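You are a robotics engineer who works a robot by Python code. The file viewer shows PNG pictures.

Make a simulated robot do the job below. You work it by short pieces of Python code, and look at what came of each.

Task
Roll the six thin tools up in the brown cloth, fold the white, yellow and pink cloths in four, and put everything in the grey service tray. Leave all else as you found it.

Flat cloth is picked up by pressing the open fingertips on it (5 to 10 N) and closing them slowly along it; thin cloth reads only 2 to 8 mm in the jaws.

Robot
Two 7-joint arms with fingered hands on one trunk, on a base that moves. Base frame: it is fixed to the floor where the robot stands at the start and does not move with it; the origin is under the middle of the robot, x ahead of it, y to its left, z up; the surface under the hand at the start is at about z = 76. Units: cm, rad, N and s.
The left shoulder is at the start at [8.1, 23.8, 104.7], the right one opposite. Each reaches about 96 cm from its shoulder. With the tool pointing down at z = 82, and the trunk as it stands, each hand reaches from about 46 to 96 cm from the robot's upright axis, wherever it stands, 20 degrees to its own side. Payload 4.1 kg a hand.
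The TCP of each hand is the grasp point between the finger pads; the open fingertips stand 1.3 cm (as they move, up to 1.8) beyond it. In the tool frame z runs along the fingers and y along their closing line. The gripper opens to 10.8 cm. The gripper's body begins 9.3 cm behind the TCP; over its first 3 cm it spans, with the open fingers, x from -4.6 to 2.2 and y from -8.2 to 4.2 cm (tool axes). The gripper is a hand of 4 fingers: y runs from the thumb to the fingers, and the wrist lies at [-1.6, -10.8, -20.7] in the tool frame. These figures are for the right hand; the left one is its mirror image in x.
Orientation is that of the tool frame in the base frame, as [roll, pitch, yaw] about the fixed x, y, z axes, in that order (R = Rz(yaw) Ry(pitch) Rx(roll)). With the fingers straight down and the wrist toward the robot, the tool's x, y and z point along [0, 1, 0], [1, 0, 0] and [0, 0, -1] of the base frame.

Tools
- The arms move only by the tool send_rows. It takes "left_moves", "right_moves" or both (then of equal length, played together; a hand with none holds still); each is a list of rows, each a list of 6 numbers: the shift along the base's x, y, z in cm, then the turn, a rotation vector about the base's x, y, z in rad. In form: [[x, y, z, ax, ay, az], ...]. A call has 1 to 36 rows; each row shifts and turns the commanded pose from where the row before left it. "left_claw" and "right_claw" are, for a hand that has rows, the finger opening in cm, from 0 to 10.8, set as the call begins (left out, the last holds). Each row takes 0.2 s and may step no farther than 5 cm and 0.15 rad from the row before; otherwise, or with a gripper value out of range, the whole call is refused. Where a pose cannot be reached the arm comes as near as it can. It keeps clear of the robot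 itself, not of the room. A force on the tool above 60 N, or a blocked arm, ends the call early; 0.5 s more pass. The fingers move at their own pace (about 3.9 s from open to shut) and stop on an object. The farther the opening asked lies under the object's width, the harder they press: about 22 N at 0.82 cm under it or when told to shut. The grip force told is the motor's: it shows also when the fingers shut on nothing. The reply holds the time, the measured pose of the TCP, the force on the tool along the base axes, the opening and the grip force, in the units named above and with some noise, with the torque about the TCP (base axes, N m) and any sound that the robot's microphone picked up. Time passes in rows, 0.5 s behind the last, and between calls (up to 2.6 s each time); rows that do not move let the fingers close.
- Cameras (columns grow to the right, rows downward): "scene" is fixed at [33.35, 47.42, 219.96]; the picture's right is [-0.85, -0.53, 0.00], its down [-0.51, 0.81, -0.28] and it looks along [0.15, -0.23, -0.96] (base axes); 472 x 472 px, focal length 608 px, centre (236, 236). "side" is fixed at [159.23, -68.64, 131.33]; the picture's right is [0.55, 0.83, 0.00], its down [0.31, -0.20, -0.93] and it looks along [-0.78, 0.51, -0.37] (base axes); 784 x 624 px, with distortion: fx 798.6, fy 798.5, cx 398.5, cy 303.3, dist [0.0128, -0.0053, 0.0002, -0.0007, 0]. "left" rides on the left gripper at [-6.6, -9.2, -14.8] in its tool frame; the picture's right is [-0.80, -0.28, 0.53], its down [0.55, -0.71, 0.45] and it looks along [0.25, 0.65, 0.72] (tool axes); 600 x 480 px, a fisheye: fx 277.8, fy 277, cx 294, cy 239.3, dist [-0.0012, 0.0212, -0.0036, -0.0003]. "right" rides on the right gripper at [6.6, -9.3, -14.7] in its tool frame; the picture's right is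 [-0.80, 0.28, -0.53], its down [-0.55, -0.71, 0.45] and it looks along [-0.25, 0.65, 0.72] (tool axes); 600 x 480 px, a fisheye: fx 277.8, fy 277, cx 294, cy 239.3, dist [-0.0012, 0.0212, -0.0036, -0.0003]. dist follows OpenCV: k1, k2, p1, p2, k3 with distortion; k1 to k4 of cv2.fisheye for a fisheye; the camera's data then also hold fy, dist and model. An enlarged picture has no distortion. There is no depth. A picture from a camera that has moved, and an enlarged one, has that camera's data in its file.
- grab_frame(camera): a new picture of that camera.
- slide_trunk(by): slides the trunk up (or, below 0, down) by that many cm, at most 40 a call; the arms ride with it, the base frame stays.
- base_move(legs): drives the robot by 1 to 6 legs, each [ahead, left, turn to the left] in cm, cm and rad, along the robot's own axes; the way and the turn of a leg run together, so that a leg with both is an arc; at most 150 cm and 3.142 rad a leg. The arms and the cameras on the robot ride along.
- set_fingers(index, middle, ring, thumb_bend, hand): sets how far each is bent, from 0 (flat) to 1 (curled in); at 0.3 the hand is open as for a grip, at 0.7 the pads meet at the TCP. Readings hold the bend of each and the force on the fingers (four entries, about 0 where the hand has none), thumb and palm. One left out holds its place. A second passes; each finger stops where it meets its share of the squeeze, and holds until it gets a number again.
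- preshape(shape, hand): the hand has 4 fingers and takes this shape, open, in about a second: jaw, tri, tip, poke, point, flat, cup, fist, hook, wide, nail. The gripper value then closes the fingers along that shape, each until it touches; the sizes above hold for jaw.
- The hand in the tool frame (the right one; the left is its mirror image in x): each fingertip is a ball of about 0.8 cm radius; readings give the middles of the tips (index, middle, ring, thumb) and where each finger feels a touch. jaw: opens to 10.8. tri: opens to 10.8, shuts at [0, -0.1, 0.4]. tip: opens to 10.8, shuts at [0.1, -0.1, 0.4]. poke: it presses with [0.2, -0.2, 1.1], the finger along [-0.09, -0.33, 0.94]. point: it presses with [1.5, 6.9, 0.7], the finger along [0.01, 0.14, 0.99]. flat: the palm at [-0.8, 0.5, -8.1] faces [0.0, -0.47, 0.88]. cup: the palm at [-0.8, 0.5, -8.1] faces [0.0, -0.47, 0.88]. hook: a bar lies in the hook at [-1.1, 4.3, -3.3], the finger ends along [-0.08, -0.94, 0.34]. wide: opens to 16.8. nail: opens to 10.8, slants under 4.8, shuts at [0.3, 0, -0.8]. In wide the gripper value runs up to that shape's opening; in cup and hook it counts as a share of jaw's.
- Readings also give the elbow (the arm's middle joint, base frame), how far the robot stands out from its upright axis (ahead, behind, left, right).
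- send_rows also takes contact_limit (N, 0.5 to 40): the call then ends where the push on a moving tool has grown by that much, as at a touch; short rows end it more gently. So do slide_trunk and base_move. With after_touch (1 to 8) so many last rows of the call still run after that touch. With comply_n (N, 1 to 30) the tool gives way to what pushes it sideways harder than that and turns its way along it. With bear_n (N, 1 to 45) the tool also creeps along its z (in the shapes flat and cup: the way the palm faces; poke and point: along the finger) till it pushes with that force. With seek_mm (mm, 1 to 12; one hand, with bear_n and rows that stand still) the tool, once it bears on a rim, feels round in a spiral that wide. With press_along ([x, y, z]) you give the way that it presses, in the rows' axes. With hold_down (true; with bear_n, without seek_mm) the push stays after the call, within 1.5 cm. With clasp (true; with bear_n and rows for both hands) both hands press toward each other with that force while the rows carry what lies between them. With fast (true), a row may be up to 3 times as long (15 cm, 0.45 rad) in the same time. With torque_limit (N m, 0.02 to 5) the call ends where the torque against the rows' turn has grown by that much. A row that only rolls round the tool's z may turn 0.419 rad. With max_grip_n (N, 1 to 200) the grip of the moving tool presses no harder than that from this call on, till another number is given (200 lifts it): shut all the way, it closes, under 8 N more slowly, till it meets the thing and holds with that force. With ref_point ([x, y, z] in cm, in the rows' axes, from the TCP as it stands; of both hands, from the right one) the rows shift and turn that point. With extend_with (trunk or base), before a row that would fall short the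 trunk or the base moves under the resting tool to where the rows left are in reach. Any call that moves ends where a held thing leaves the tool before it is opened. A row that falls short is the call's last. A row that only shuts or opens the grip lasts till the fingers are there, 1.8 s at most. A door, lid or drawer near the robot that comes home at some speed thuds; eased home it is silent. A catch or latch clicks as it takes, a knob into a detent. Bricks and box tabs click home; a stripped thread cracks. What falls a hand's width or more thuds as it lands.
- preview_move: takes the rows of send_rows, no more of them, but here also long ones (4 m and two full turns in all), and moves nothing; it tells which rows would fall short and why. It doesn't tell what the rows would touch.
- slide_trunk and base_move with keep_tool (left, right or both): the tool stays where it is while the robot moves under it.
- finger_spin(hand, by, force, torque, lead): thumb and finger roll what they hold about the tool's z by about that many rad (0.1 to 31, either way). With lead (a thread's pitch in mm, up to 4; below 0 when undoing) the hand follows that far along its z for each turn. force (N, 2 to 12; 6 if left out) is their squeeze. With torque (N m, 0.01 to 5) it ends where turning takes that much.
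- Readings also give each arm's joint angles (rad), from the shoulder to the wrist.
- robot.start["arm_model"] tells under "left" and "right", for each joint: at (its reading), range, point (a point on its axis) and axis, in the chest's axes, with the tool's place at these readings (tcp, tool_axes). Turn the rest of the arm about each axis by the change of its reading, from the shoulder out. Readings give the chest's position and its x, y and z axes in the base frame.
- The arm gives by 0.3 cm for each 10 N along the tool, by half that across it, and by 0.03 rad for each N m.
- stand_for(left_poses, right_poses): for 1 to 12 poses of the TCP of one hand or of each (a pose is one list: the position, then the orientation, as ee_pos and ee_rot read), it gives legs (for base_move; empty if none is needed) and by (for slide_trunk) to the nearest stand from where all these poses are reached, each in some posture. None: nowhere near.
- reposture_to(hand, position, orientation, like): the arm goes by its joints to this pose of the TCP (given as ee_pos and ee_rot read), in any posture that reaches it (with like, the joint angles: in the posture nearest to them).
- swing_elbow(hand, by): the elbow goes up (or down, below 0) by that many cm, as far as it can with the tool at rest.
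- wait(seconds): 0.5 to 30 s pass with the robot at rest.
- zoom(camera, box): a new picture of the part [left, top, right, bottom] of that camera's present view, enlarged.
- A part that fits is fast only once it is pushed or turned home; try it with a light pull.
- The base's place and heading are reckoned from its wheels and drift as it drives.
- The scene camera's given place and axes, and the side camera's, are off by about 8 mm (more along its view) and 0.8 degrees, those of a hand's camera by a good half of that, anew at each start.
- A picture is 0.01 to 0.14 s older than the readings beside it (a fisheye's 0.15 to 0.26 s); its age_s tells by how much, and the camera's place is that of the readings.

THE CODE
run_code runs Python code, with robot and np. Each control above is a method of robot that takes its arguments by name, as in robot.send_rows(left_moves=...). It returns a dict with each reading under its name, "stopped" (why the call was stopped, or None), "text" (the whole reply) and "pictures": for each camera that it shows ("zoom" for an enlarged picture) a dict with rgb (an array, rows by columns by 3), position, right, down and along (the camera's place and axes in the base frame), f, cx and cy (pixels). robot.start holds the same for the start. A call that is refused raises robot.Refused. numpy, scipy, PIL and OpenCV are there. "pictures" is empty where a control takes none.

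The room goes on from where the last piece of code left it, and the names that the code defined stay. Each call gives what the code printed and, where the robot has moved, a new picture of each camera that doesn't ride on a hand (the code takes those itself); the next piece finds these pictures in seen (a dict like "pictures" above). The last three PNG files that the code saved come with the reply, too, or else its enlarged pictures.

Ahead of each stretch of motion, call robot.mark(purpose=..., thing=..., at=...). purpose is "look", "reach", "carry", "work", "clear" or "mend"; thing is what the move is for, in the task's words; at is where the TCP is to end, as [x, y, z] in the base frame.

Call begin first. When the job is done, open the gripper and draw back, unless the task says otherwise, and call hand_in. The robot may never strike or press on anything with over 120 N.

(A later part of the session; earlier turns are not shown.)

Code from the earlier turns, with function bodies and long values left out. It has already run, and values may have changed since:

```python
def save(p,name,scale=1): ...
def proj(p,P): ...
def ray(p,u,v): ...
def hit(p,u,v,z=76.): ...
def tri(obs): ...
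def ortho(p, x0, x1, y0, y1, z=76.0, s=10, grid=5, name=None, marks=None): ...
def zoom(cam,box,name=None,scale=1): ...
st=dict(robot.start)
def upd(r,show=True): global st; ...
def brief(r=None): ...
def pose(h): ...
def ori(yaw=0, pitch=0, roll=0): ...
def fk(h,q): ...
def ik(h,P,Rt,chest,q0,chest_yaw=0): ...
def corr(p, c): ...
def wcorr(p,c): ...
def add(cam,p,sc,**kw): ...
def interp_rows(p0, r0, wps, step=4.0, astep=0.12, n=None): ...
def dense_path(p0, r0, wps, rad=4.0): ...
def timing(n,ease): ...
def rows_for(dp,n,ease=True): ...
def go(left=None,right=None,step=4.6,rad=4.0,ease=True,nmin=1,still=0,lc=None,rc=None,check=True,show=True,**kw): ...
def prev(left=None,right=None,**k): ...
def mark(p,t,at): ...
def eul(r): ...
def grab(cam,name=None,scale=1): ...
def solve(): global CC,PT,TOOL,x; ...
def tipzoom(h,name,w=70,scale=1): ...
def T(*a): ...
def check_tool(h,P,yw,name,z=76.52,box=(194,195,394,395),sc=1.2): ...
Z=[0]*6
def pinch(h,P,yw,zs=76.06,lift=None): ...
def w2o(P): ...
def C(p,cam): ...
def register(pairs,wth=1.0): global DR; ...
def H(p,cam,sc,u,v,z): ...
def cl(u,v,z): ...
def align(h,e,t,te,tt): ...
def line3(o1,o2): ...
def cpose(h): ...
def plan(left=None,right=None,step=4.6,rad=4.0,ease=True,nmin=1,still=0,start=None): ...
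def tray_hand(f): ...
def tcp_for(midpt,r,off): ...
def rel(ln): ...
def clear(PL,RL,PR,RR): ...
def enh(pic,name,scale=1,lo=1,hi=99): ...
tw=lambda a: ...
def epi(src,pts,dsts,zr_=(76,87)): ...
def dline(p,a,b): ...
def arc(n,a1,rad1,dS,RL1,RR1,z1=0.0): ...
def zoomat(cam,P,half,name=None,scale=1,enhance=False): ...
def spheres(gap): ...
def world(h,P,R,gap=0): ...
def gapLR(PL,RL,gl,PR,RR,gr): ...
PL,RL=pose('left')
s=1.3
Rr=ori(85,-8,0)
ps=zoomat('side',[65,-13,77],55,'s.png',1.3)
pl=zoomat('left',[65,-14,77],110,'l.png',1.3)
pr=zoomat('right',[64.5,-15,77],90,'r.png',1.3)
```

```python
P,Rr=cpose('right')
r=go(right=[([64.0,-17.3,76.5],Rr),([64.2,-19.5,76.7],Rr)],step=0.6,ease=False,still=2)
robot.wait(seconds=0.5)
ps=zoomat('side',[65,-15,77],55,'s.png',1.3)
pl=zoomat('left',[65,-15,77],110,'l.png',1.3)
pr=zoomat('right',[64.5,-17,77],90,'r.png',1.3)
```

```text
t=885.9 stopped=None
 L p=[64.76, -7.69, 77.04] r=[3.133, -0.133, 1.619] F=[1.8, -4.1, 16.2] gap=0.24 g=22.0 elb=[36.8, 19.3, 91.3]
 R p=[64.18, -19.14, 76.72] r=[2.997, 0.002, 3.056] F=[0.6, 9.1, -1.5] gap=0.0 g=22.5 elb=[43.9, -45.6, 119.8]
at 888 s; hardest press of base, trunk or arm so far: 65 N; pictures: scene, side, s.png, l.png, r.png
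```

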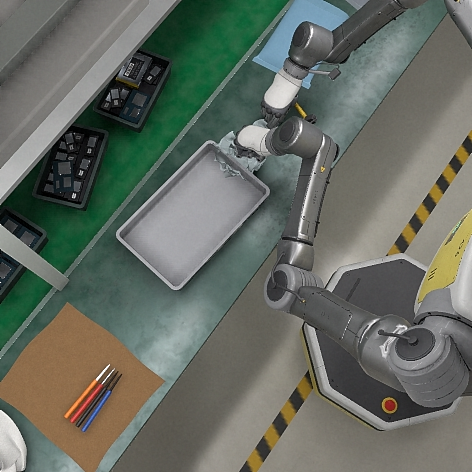

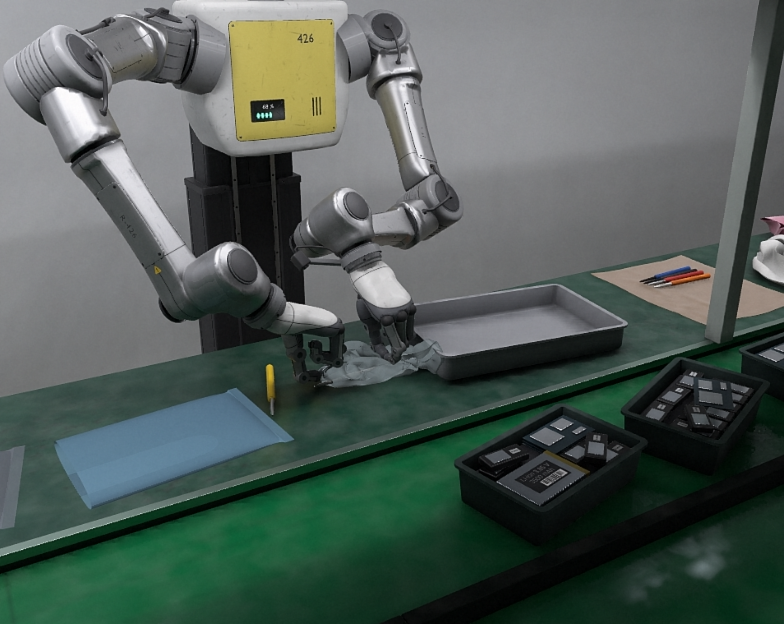

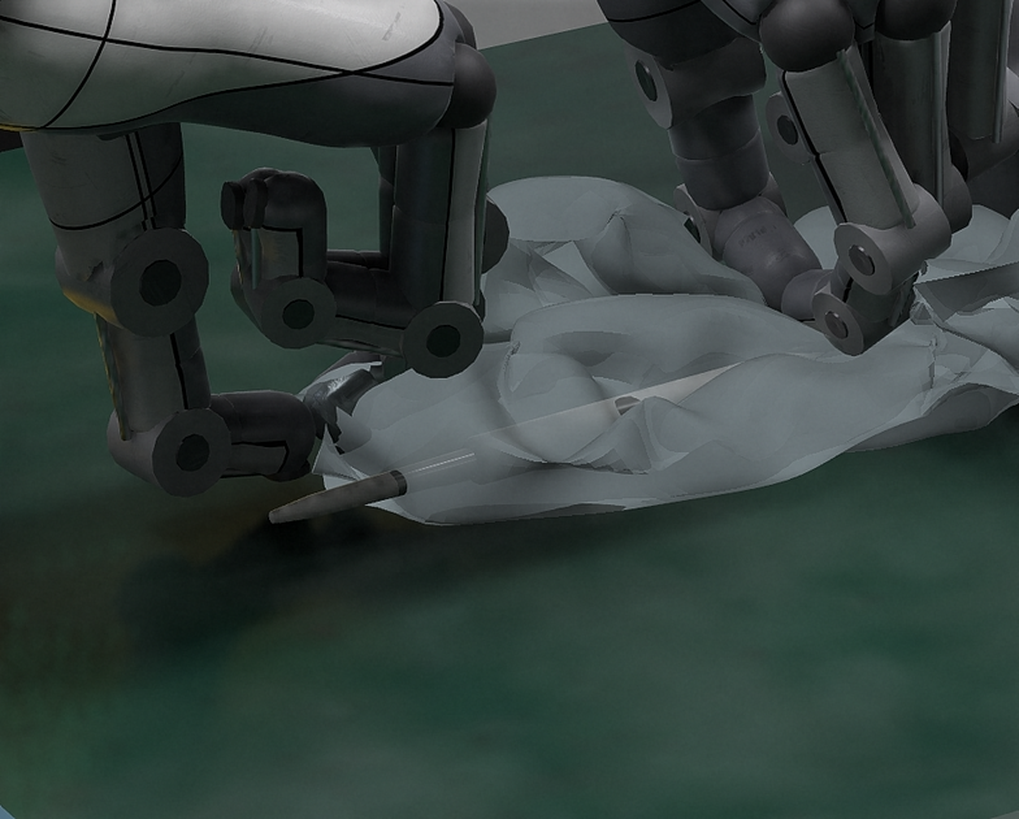

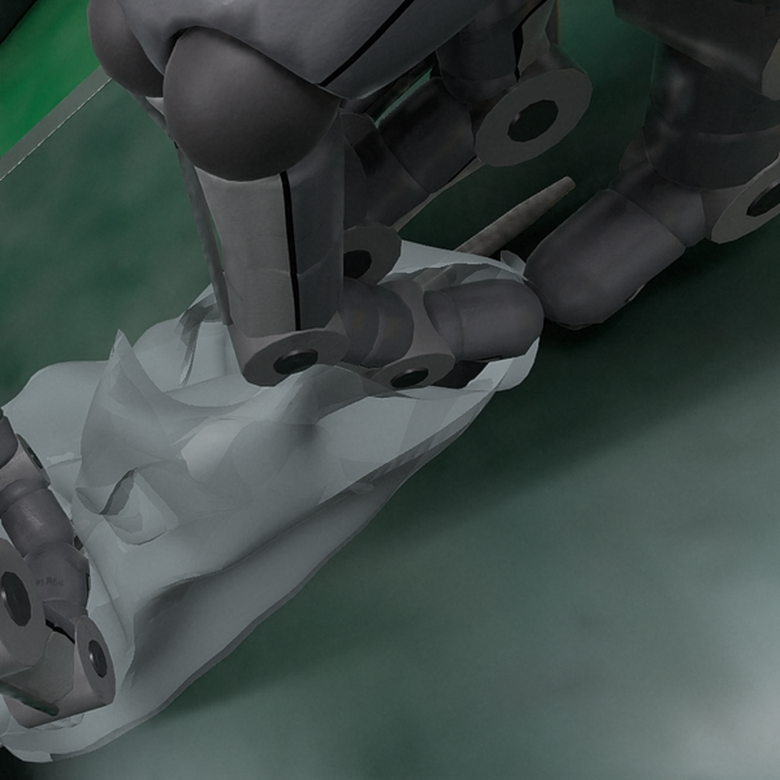

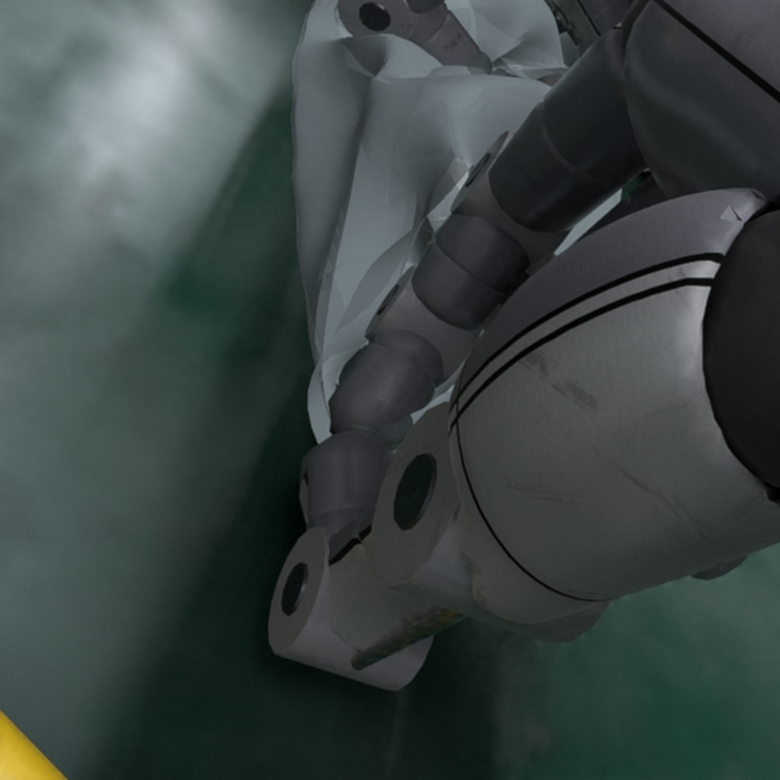

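```python
r=go(right=[([64.5,-21.8,77.1],Rr)],step=0.5,ease=False,still=2)
robot.wait(seconds=0.5)
ps=zoomat('side',[65,-16,77],55,'s.png',1.3)
pl=zoomat('left',[65,-16,77],110,'l.png',1.3)
```

```text
t=892.4 stopped=None
 L p=[64.7, -7.95, 77.04] r=[3.133, -0.129, 1.617] F=[0.9, -11.4, 14.7] gap=0.14 g=22.1 elb=[36.7, 19.2, 91.3]
 R p=[64.39, -21.6, 77.07] r=[2.997, 0.002, 3.058] F=[0.5, 14.6, -1.5] gap=0.0 g=22.4 elb=[43.3, -46.4, 120.2]
at 894 s; hardest press of base, trunk or arm so far: 65 N; pictures: scene, side, s.png, l.png
```

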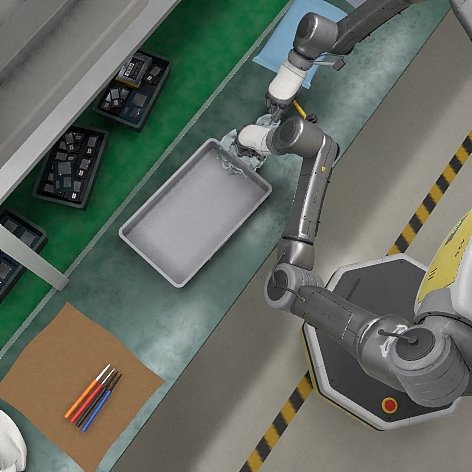

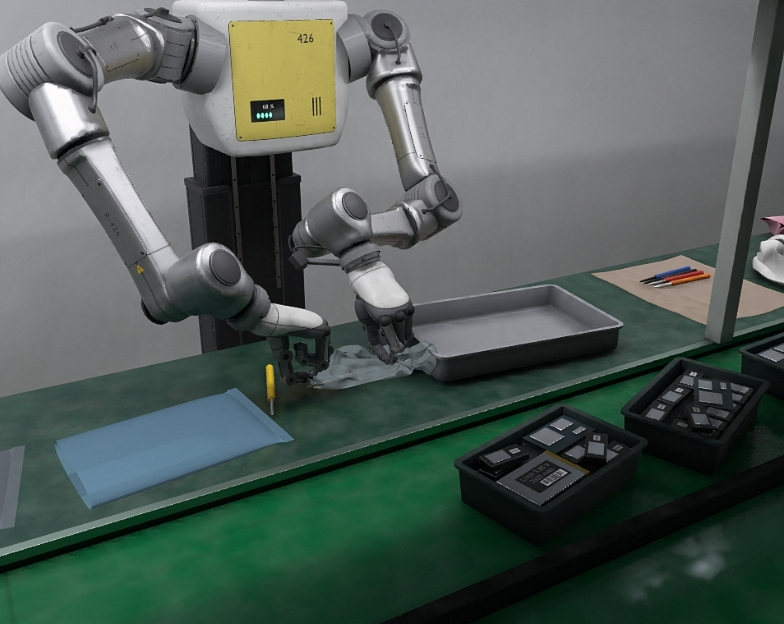

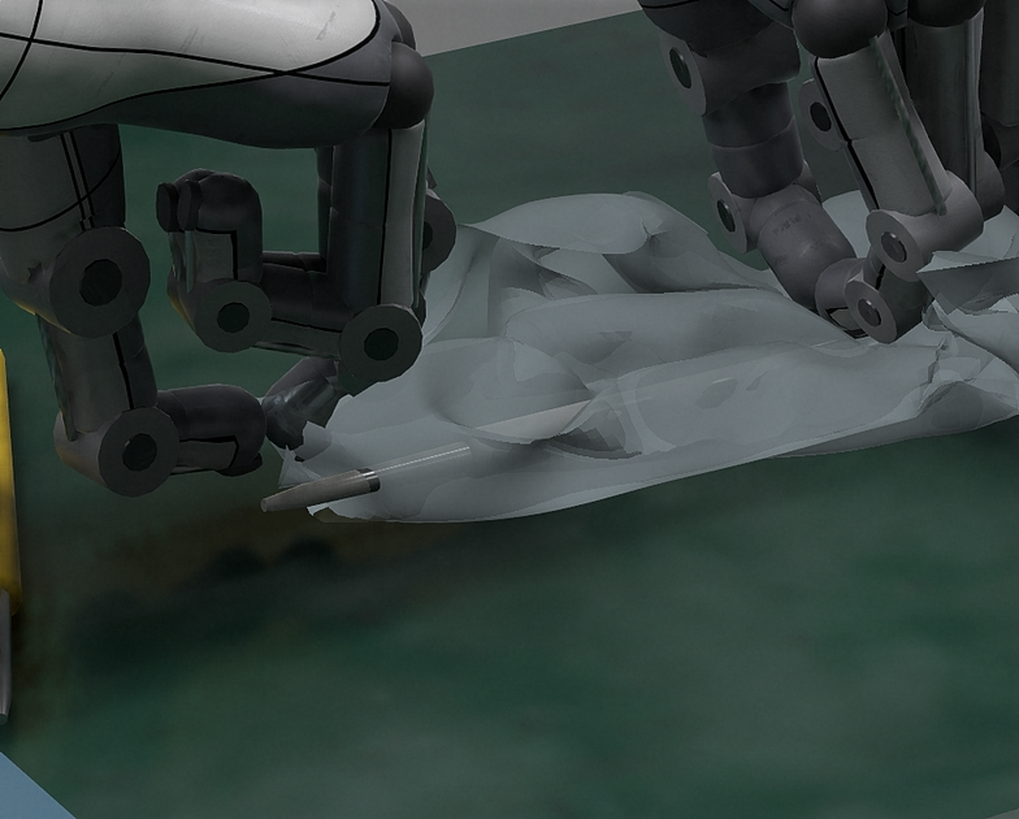

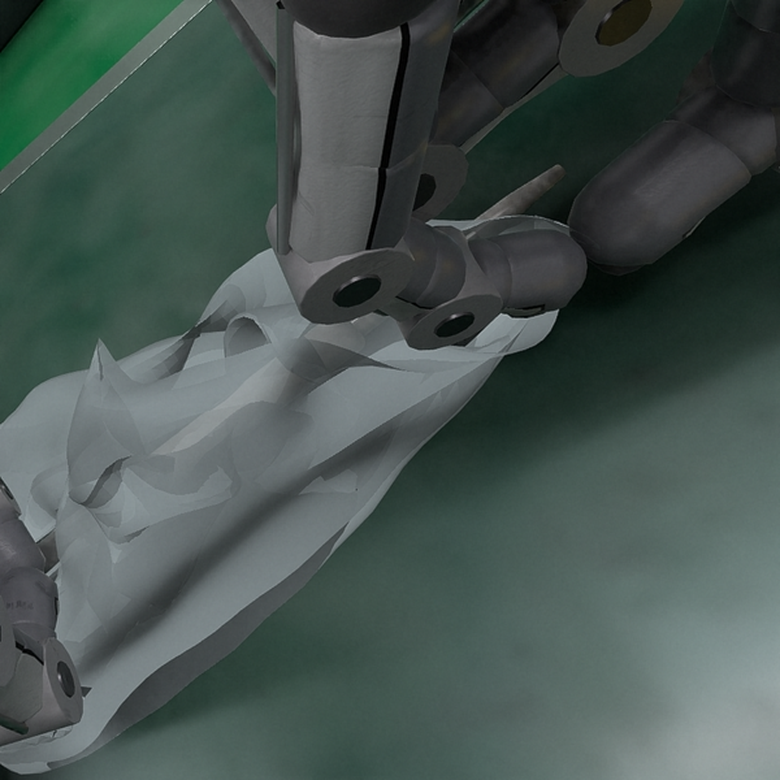

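```python
s=1.3
tip,_=T(('side',ps,s,264,505),('left',pl,s,562,170)); print('tip',tip,_)
print(line3(('side',ps,s,(264,505),(590,408)),('left',pl,s,(562,170),(160,462))))
for h in ('left','right'):
    P,R=pose(h); print(h,np.round(P+R.apply(np.array(st[h+'_fingertips'])),2))
print(st['left_finger forces'],st['left_touch'])
p1=zoomat('side',[65,-7,77.5],40,'s.png',1.3,True)
p2=zoomat('right',[64.5,-14,77],100,'r.png',1.3,True)
p3=zoomat('scene',[66,-6,78],40,'c.png',1.6,True)
```

```text
tip [ 66.21 -22.24  77.2 ] [0.07 0.07]
plane angle 84.0
(array([ 65.97345519, -15.00142716,  77.19612879]), array([ 0.03134316, -0.99950409, -0.00303096]))
left [[65.45 -8.39 77.85]
 [64.37 -7.77 83.52]
 [64.18 -6.25 84.48]
 [64.32 -8.38 78.  ]]
right [[ 64.19 -20.48  77.82]
 [ 65.19 -22.86  83.24]
 [ 67.01 -23.17  84.04]
 [ 64.01 -22.09  77.87]]
[0.1, 0.1, 0.0, 0.0, 0.1, 0.1] [[-0.72, 0.79, -0.06], None, None, None]
at 898 s; hardest press of base, trunk or arm so far: 65 N; pictures: s.png, r.png, c.png
```

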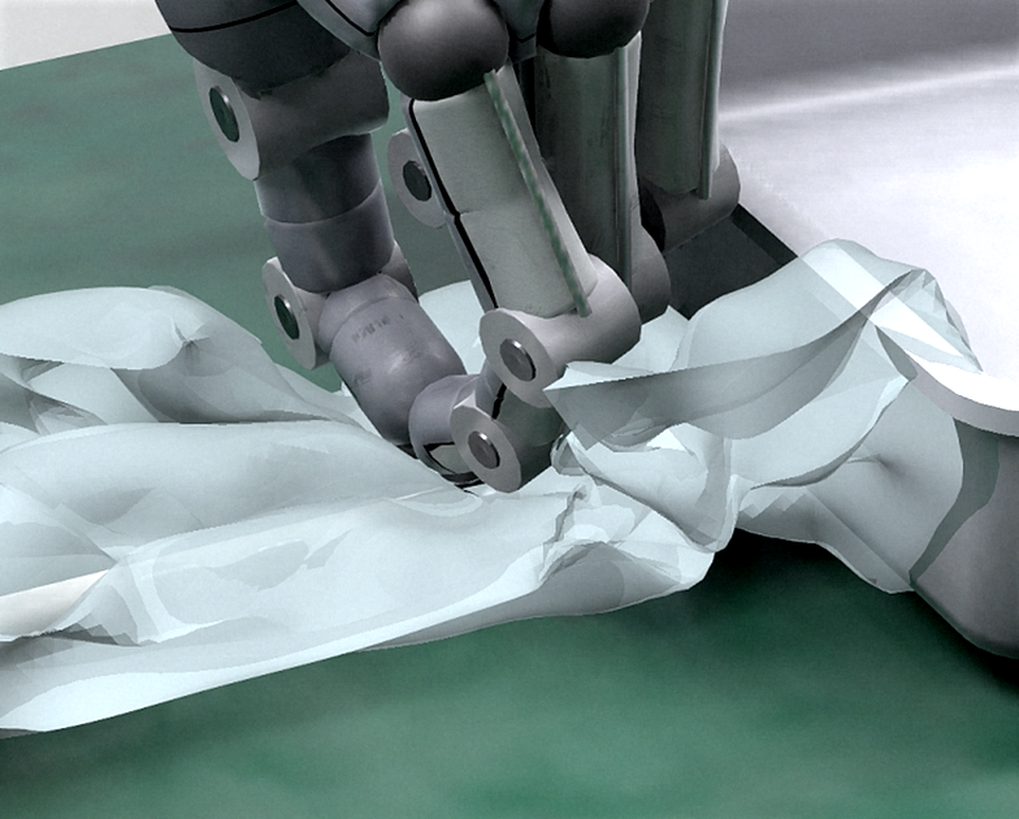

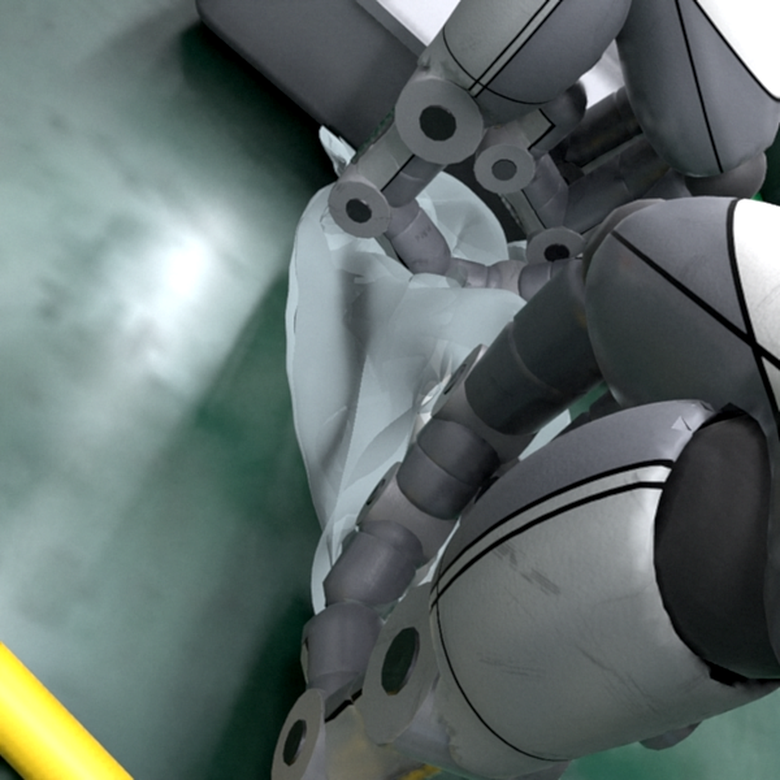

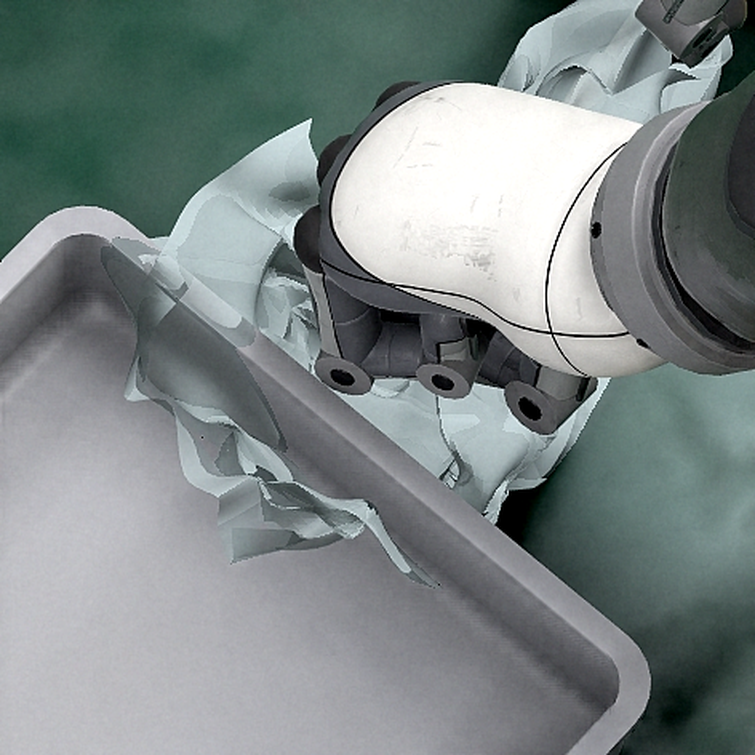

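```python
mark('mend','grey sleeve (film at the silver tool)',[64.8,-7.9,79.0])
PL,RL=cpose('left'); print(PL)
r=go(left=[([64.8,-7.7,79.0],RL)],step=1.3,ease=False,still=2)
robot.wait(seconds=0.5)
ps=zoomat('side',[65,-15,77],60,'s.png',1.3)
pl=zoomat('left',[65,-15,77],130,'l.png',1.3)
```

```text
[64.7   -7.95  76.305]
t=899.9 stopped=None
 L p=[64.78, -7.56, 78.99] r=[3.14, -0.134, 1.618] F=[0.9, -12.8, -0.8] gap=0.0 g=21.8 elb=[37.2, 19.3, 91.7]
 R p=[64.49, -21.73, 77.11] r=[2.997, 0.002, 3.058] F=[0.1, 11.5, 0.5] gap=0.0 g=21.7 elb=[43.2, -46.5, 120.3]
at 901 s; hardest press of base, trunk or arm so far: 65 N; pictures: scene, side, s.png, l.png
```

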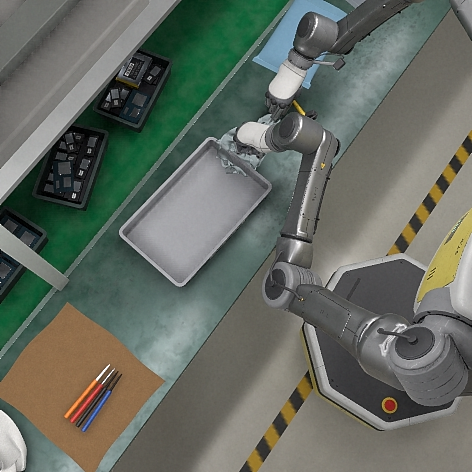

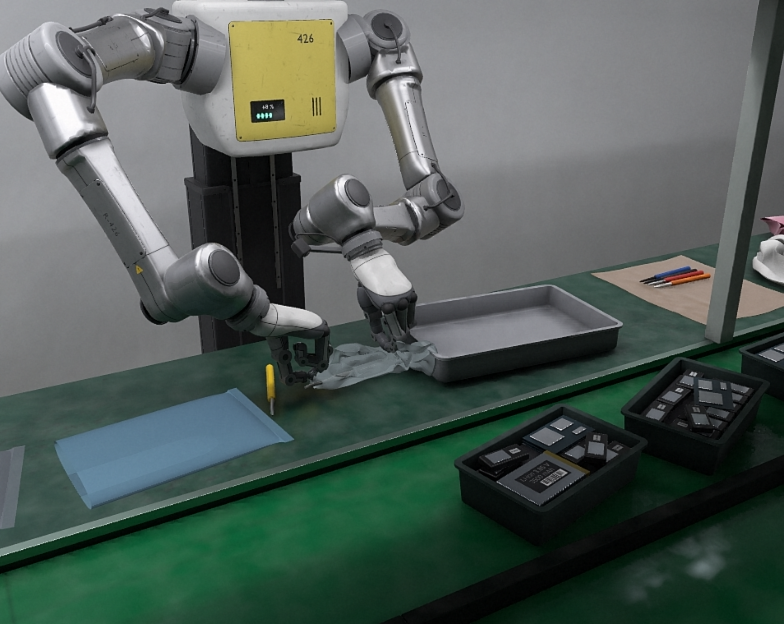

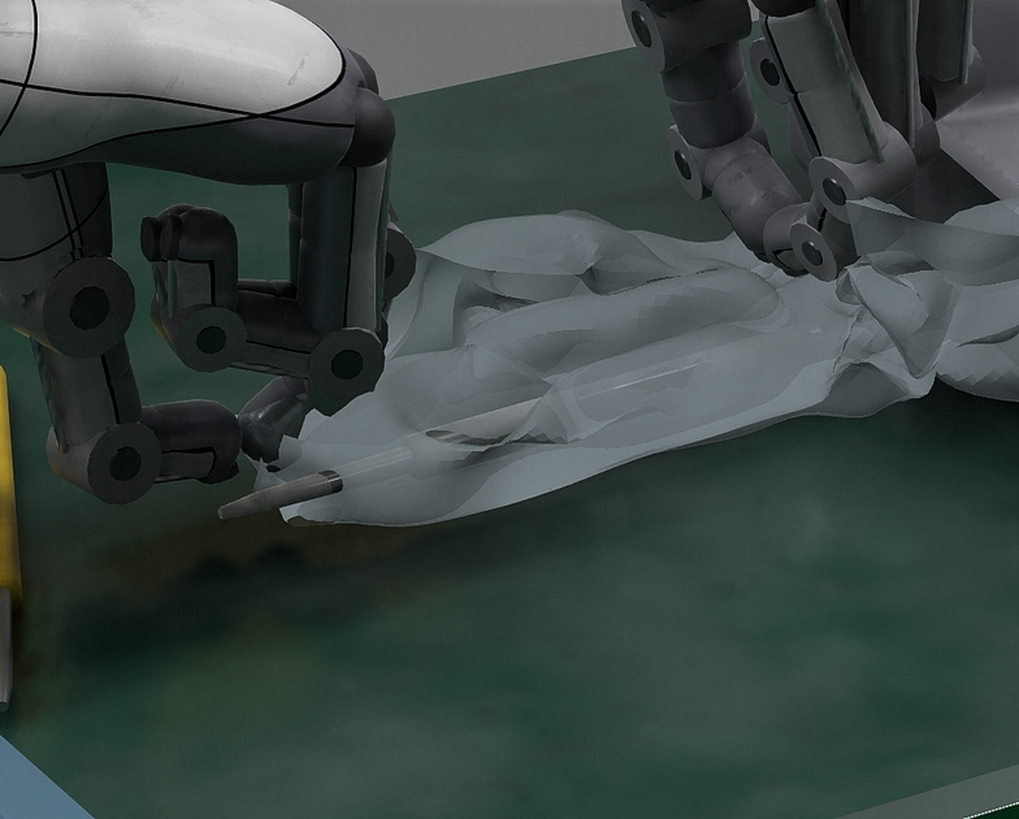

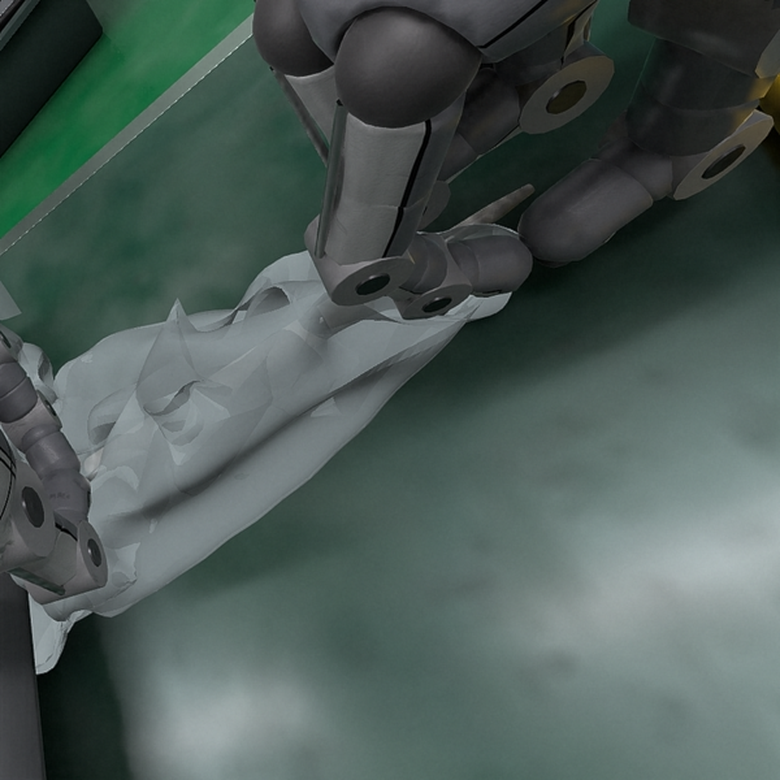

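```python
r=upd(robot.send_rows(left_moves=[Z]*5,left_claw=2.6))
robot.wait(seconds=0.5)
ps=zoomat('side',[65,-15,77],60,'s.png',1.3)
pl=zoomat('left',[65,-15,77],130,'l.png',1.3)
```

```text
t=906.4 stopped=None
 L p=[64.79, -7.81, 79.13] r=[-3.142, -0.133, 1.618] F=[-0.1, -7.0, 2.1] gap=1.37 g=1.3 elb=[37.2, 19.1, 91.8]
 R p=[64.49, -21.94, 77.06] r=[2.998, 0.002, 3.056] F=[0.4, 6.2, 0.3] gap=0.0 g=21.6 elb=[43.1, -46.6, 120.3]
at 908 s; hardest press of base, trunk or arm so far: 65 N; pictures: scene, side, s.png, l.png
```

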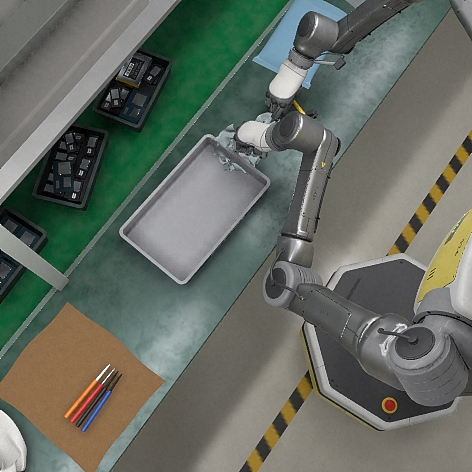

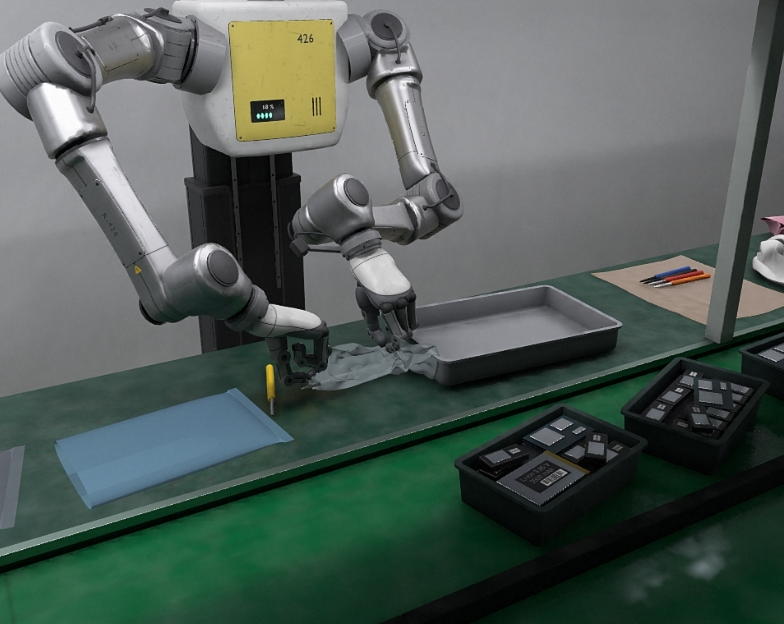

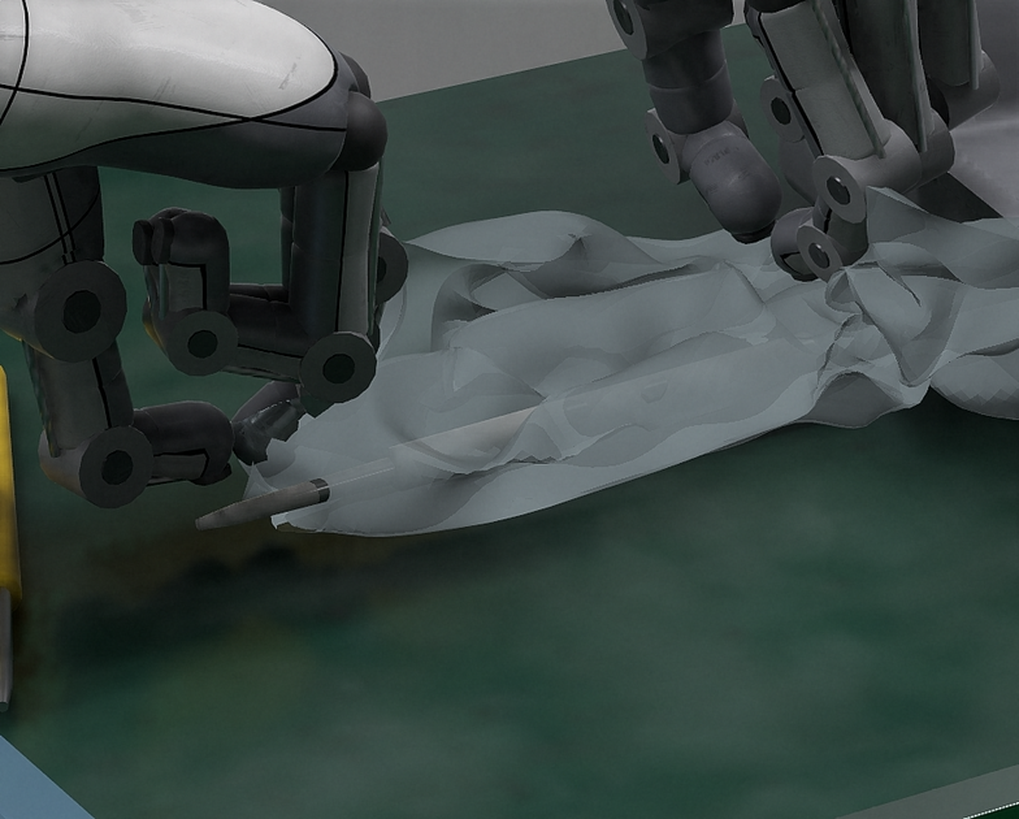

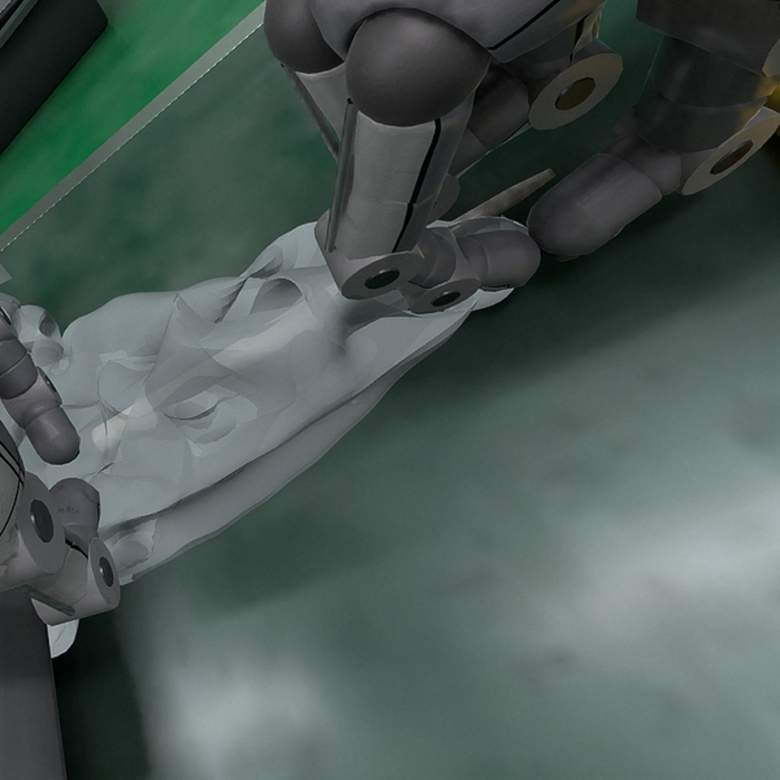

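```python
p1=zoomat('side',[66,-19,77.2],28,'s.png',1.4,True)
p2=zoomat('side',[66,-10,77.8],32,'s2.png',1.4,True)
p3=zoomat('left',[65.5,-14,77.5],85,'l.png',1.6,True)
```

```text
at 913 s; hardest press of base, trunk or arm so far: 65 N; pictures: s.png, s2.png, l.png
```

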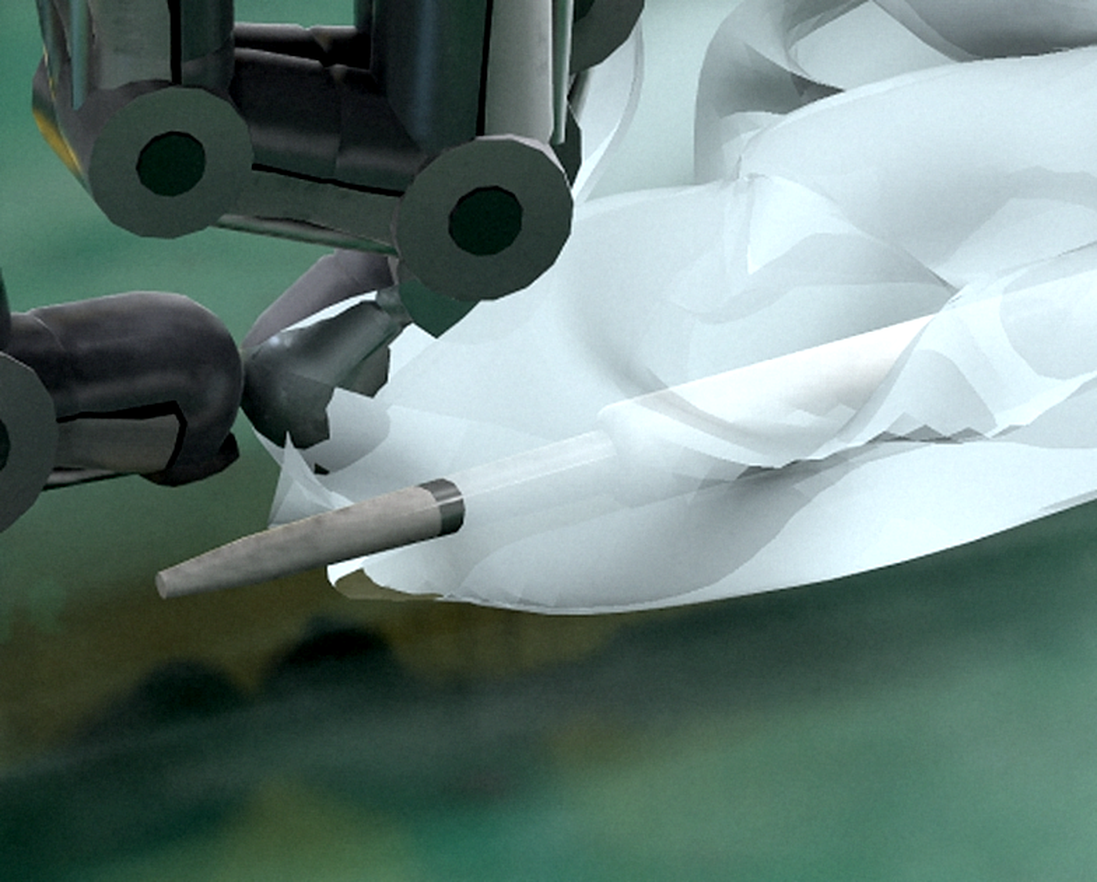

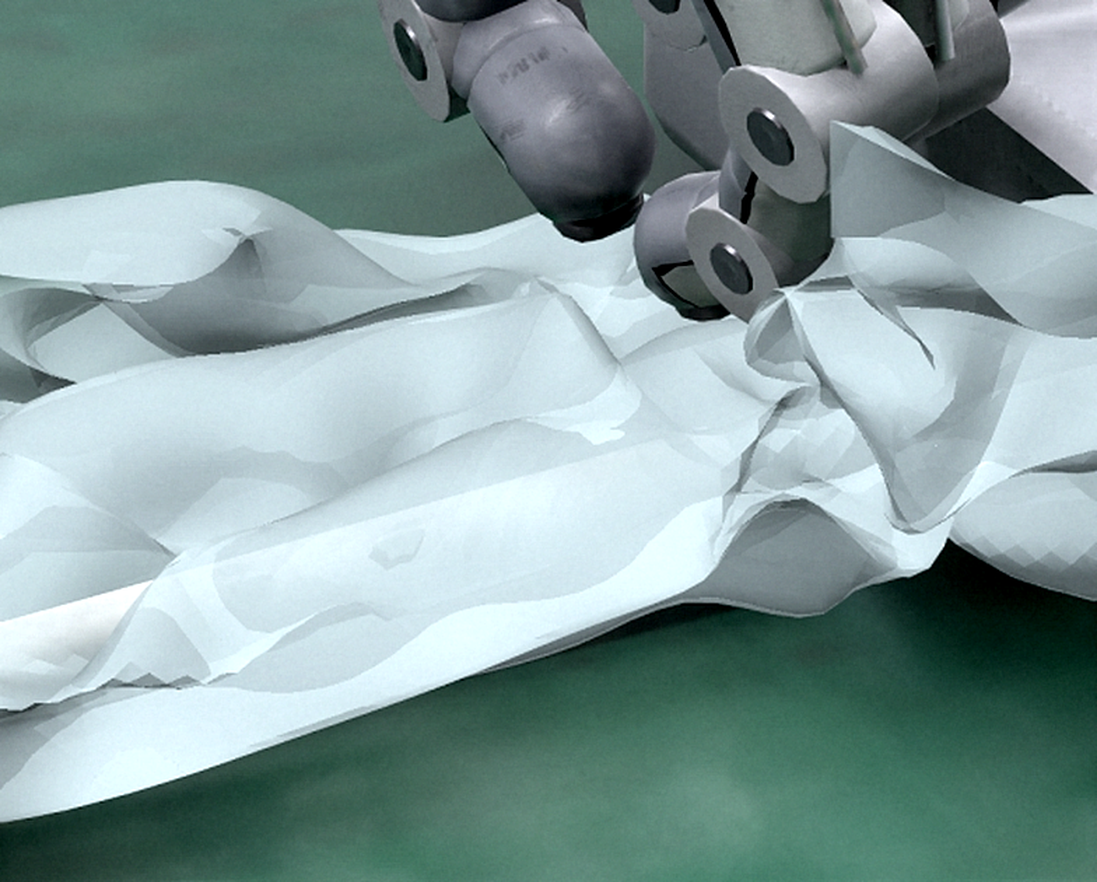

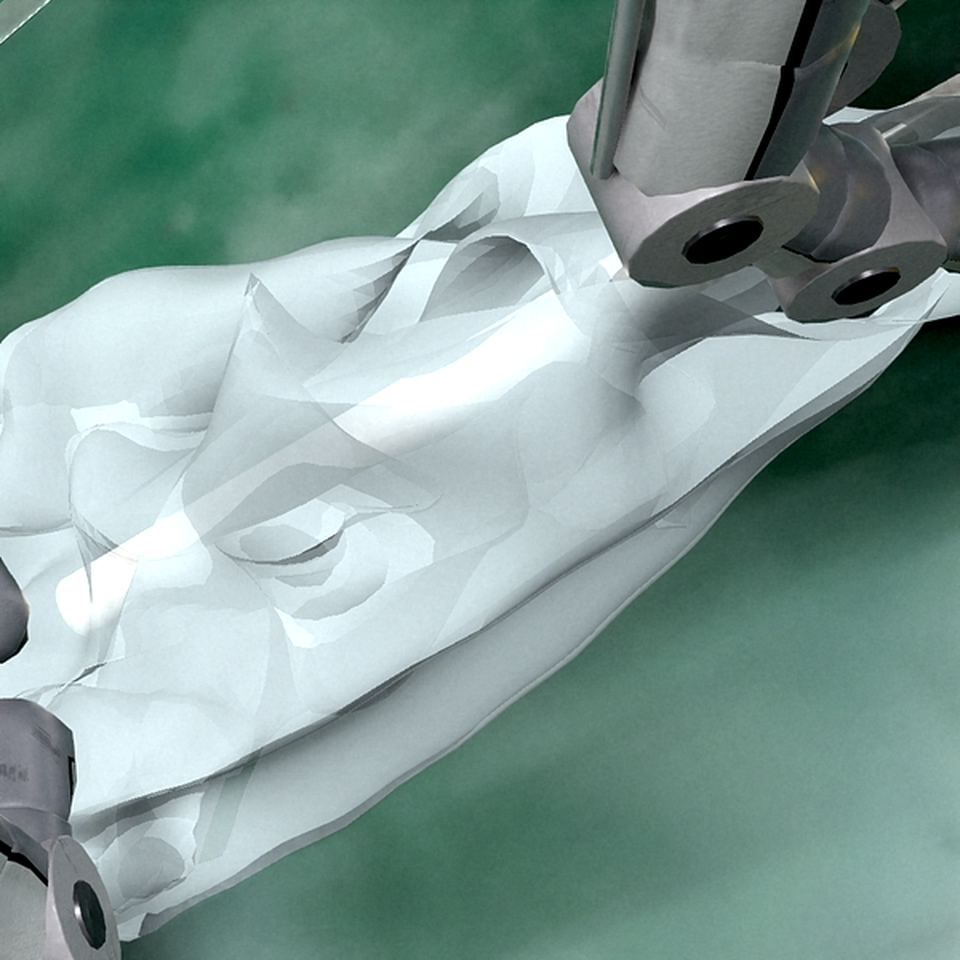

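```python
tip,e=T(('side',p1,1.4,163,585),('left',pl,1.3,551,174)); print('tip',tip,e)
sh,e=T(('side',p1,1.4,612,448),('left',p3,1.6,640,272)); print('sh?',sh,e)
a,d=line3(('side',p1,1.4,(163,585),(900,358)),('left',p3,1.6,(560,320),(85,598))); print(a,d)
d=d*np.sign(d[1]); rear=tip+15*d; print('rear',rear)
print(np.array(proj(C(p3,'left'),rear))*1.6, np.array(proj(C(p2,'side'),rear))*1.4)
for h in ('left','right'):
    P,R=pose(h); print(h,np.round(P+R.apply(np.array(st[h+'_fingertips'])),2))
print(st['left_finger forces'],st['left_touch'])
```

```text
tip [ 66.1  -23.2   77.05] [0.03 0.03]
sh? [ 66.21 -18.11  77.22] [0.43 0.43]
plane angle 88.0
[ 66.42618623 -15.0426538   77.49053963] [-0.0375779  -0.99782733 -0.0541158 ]
rear [66.66366848 -8.23259004 77.86173697]
[ 55.80848606 616.21040135] [722.02932529 431.37108453]
left [[66.08 -8.09 80.  ]
 [64.4  -7.68 85.05]
 [63.99 -5.96 86.09]
 [63.7  -8.25 80.19]]
right [[ 64.25 -20.81  77.81]
 [ 65.28 -23.2   83.24]
 [ 67.11 -23.51  84.04]
 [ 64.14 -22.5   78.03]]
[0.0, 0.0, 0.0, 0.0, 0.1, 0.0] [[-0.72, 0.79, -0.06], None, None, None]
at 913 s; hardest press of base, trunk or arm so far: 65 N; pictures: none, as the robot has not moved
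```

```python
RL=ori(0,0,8)
r=go(left=[([65.0,-9.0,81.2],RL),([66.4,-10.0,81.0],RL)],step=1.2,lc=2.4,still=2)
robot.wait(seconds=0.5)
ps=zoomat('side',[65,-15,77],60,'s.png',1.3)
pl=zoomat('left',[65,-15,77],130,'l.png',1.3)
```

```text
t=917.7 stopped=stopped in row 7 (left hand): the held thing left the tool; the commanded pose is now the measured one
 L p=[66.44, -9.27, 80.78] r=[-3.138, -0.147, 1.576] F=[-0.6, -0.4, 0.2] gap=2.25 g=0.1 elb=[38.6, 17.6, 93.4]
 R p=[64.57, -22.2, 77.01] r=[2.998, 0.002, 3.047] F=[1.1, -0.6, 1.0] gap=0.0 g=21.6 elb=[43.0, -46.7, 120.3]
at 919 s; hardest press of base, trunk or arm so far: 65 N; pictures: scene, side, s.png, l.png
```

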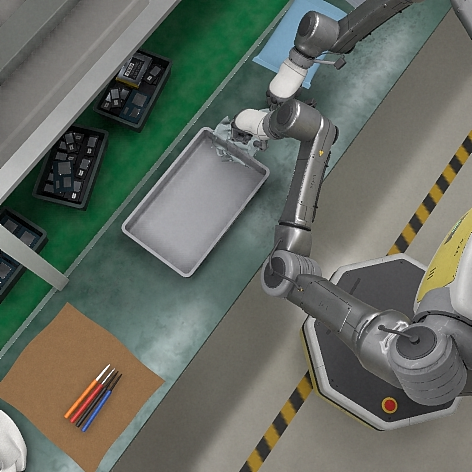

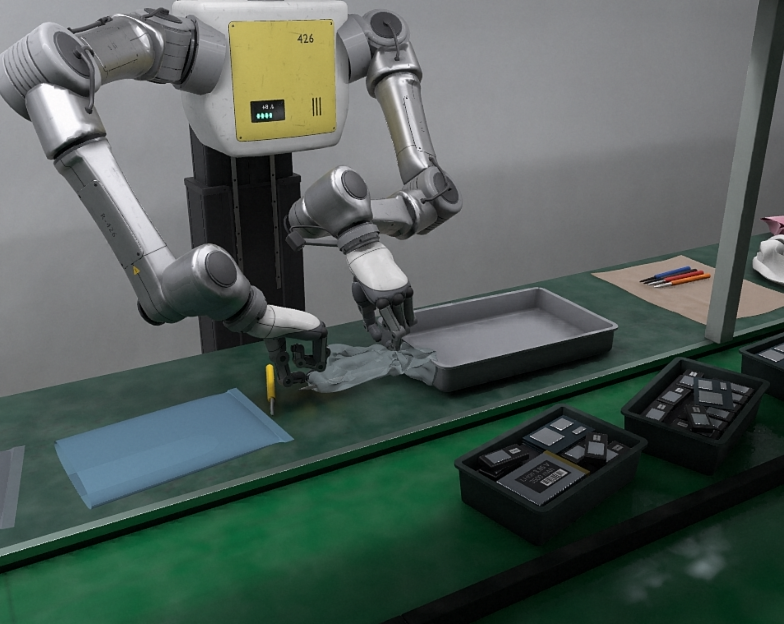

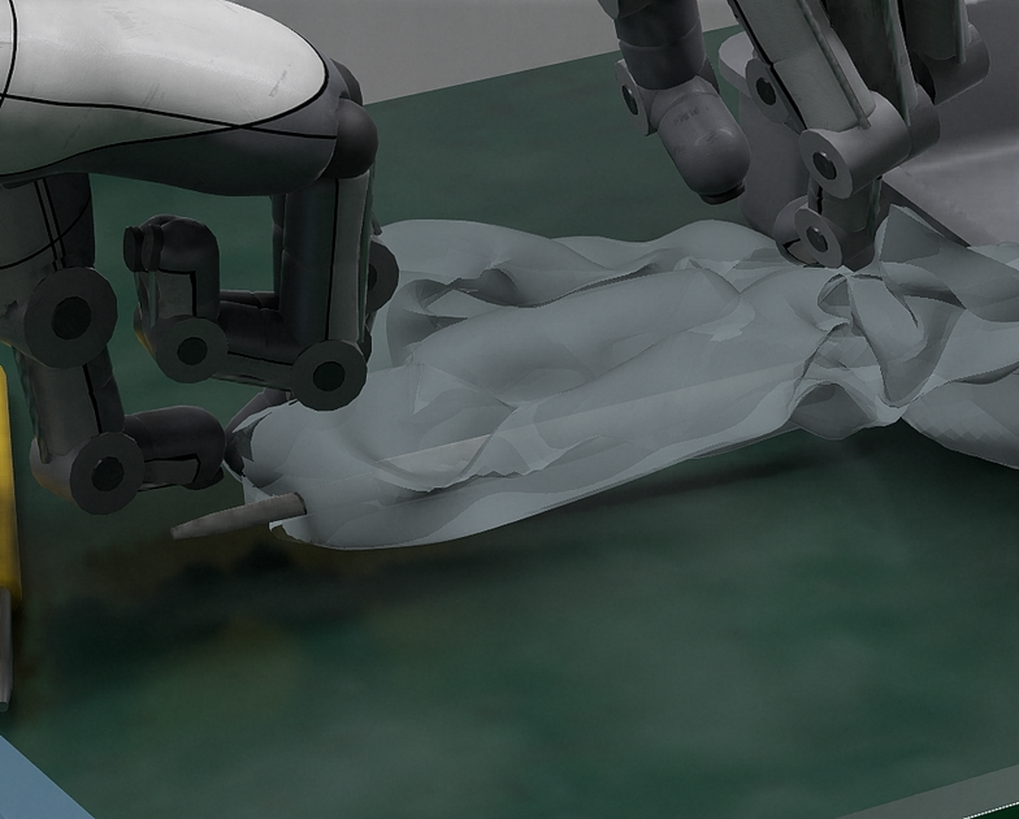

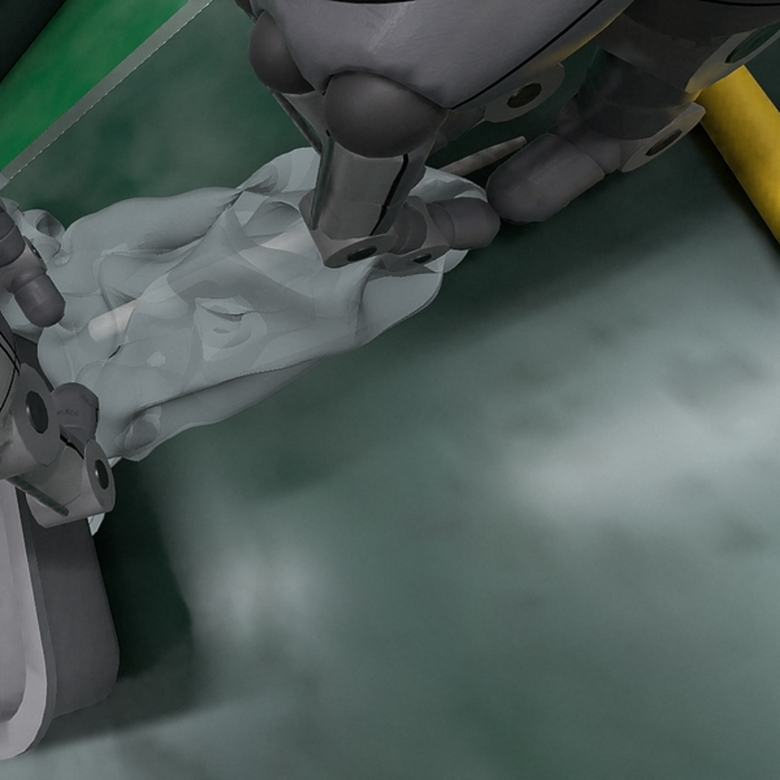

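```python
p2=zoomat('side',[67,-12,77.5],36,'s2.png',1.3,True)
p3=zoomat('left',[66.5,-12,77.5],60,'l.png',1.3,True)
tip,e=T(('side',ps,1.3,173,533),('left',pl,1.3,524,140)); print('tip',tip,e)
a,d=line3(('side',ps,1.3,(173,533),(760,383)),('left',pl,1.3,(290,245),(105,325))); print(a,d)
d=d*np.sign(d[1]); rear=tip+14.8*d; print('rear',rear)
print(np.array(proj(C(p3,'left'),rear))*1.3, np.array(proj(C(p2,'side'),rear))*1.3)
pc=grab('scene'); o=ortho(C(pc,'scene'),50,90,-30,35,80.6,14,5,'o.png')
```

```text
tip [ 65.9  -23.73  76.95] [0.05 0.05]
plane angle 89.0
[ 67.39337044 -15.31394659  77.60814218] [-0.18376237 -0.97932915 -0.08453287]
rear [68.61968302 -9.23592856 78.20108642]
[104.38961395 333.00362271] [758.43824022 360.51675967]
at 924 s; hardest press of base, trunk or arm so far: 65 N; pictures: s2.png, l.png, o.png
```

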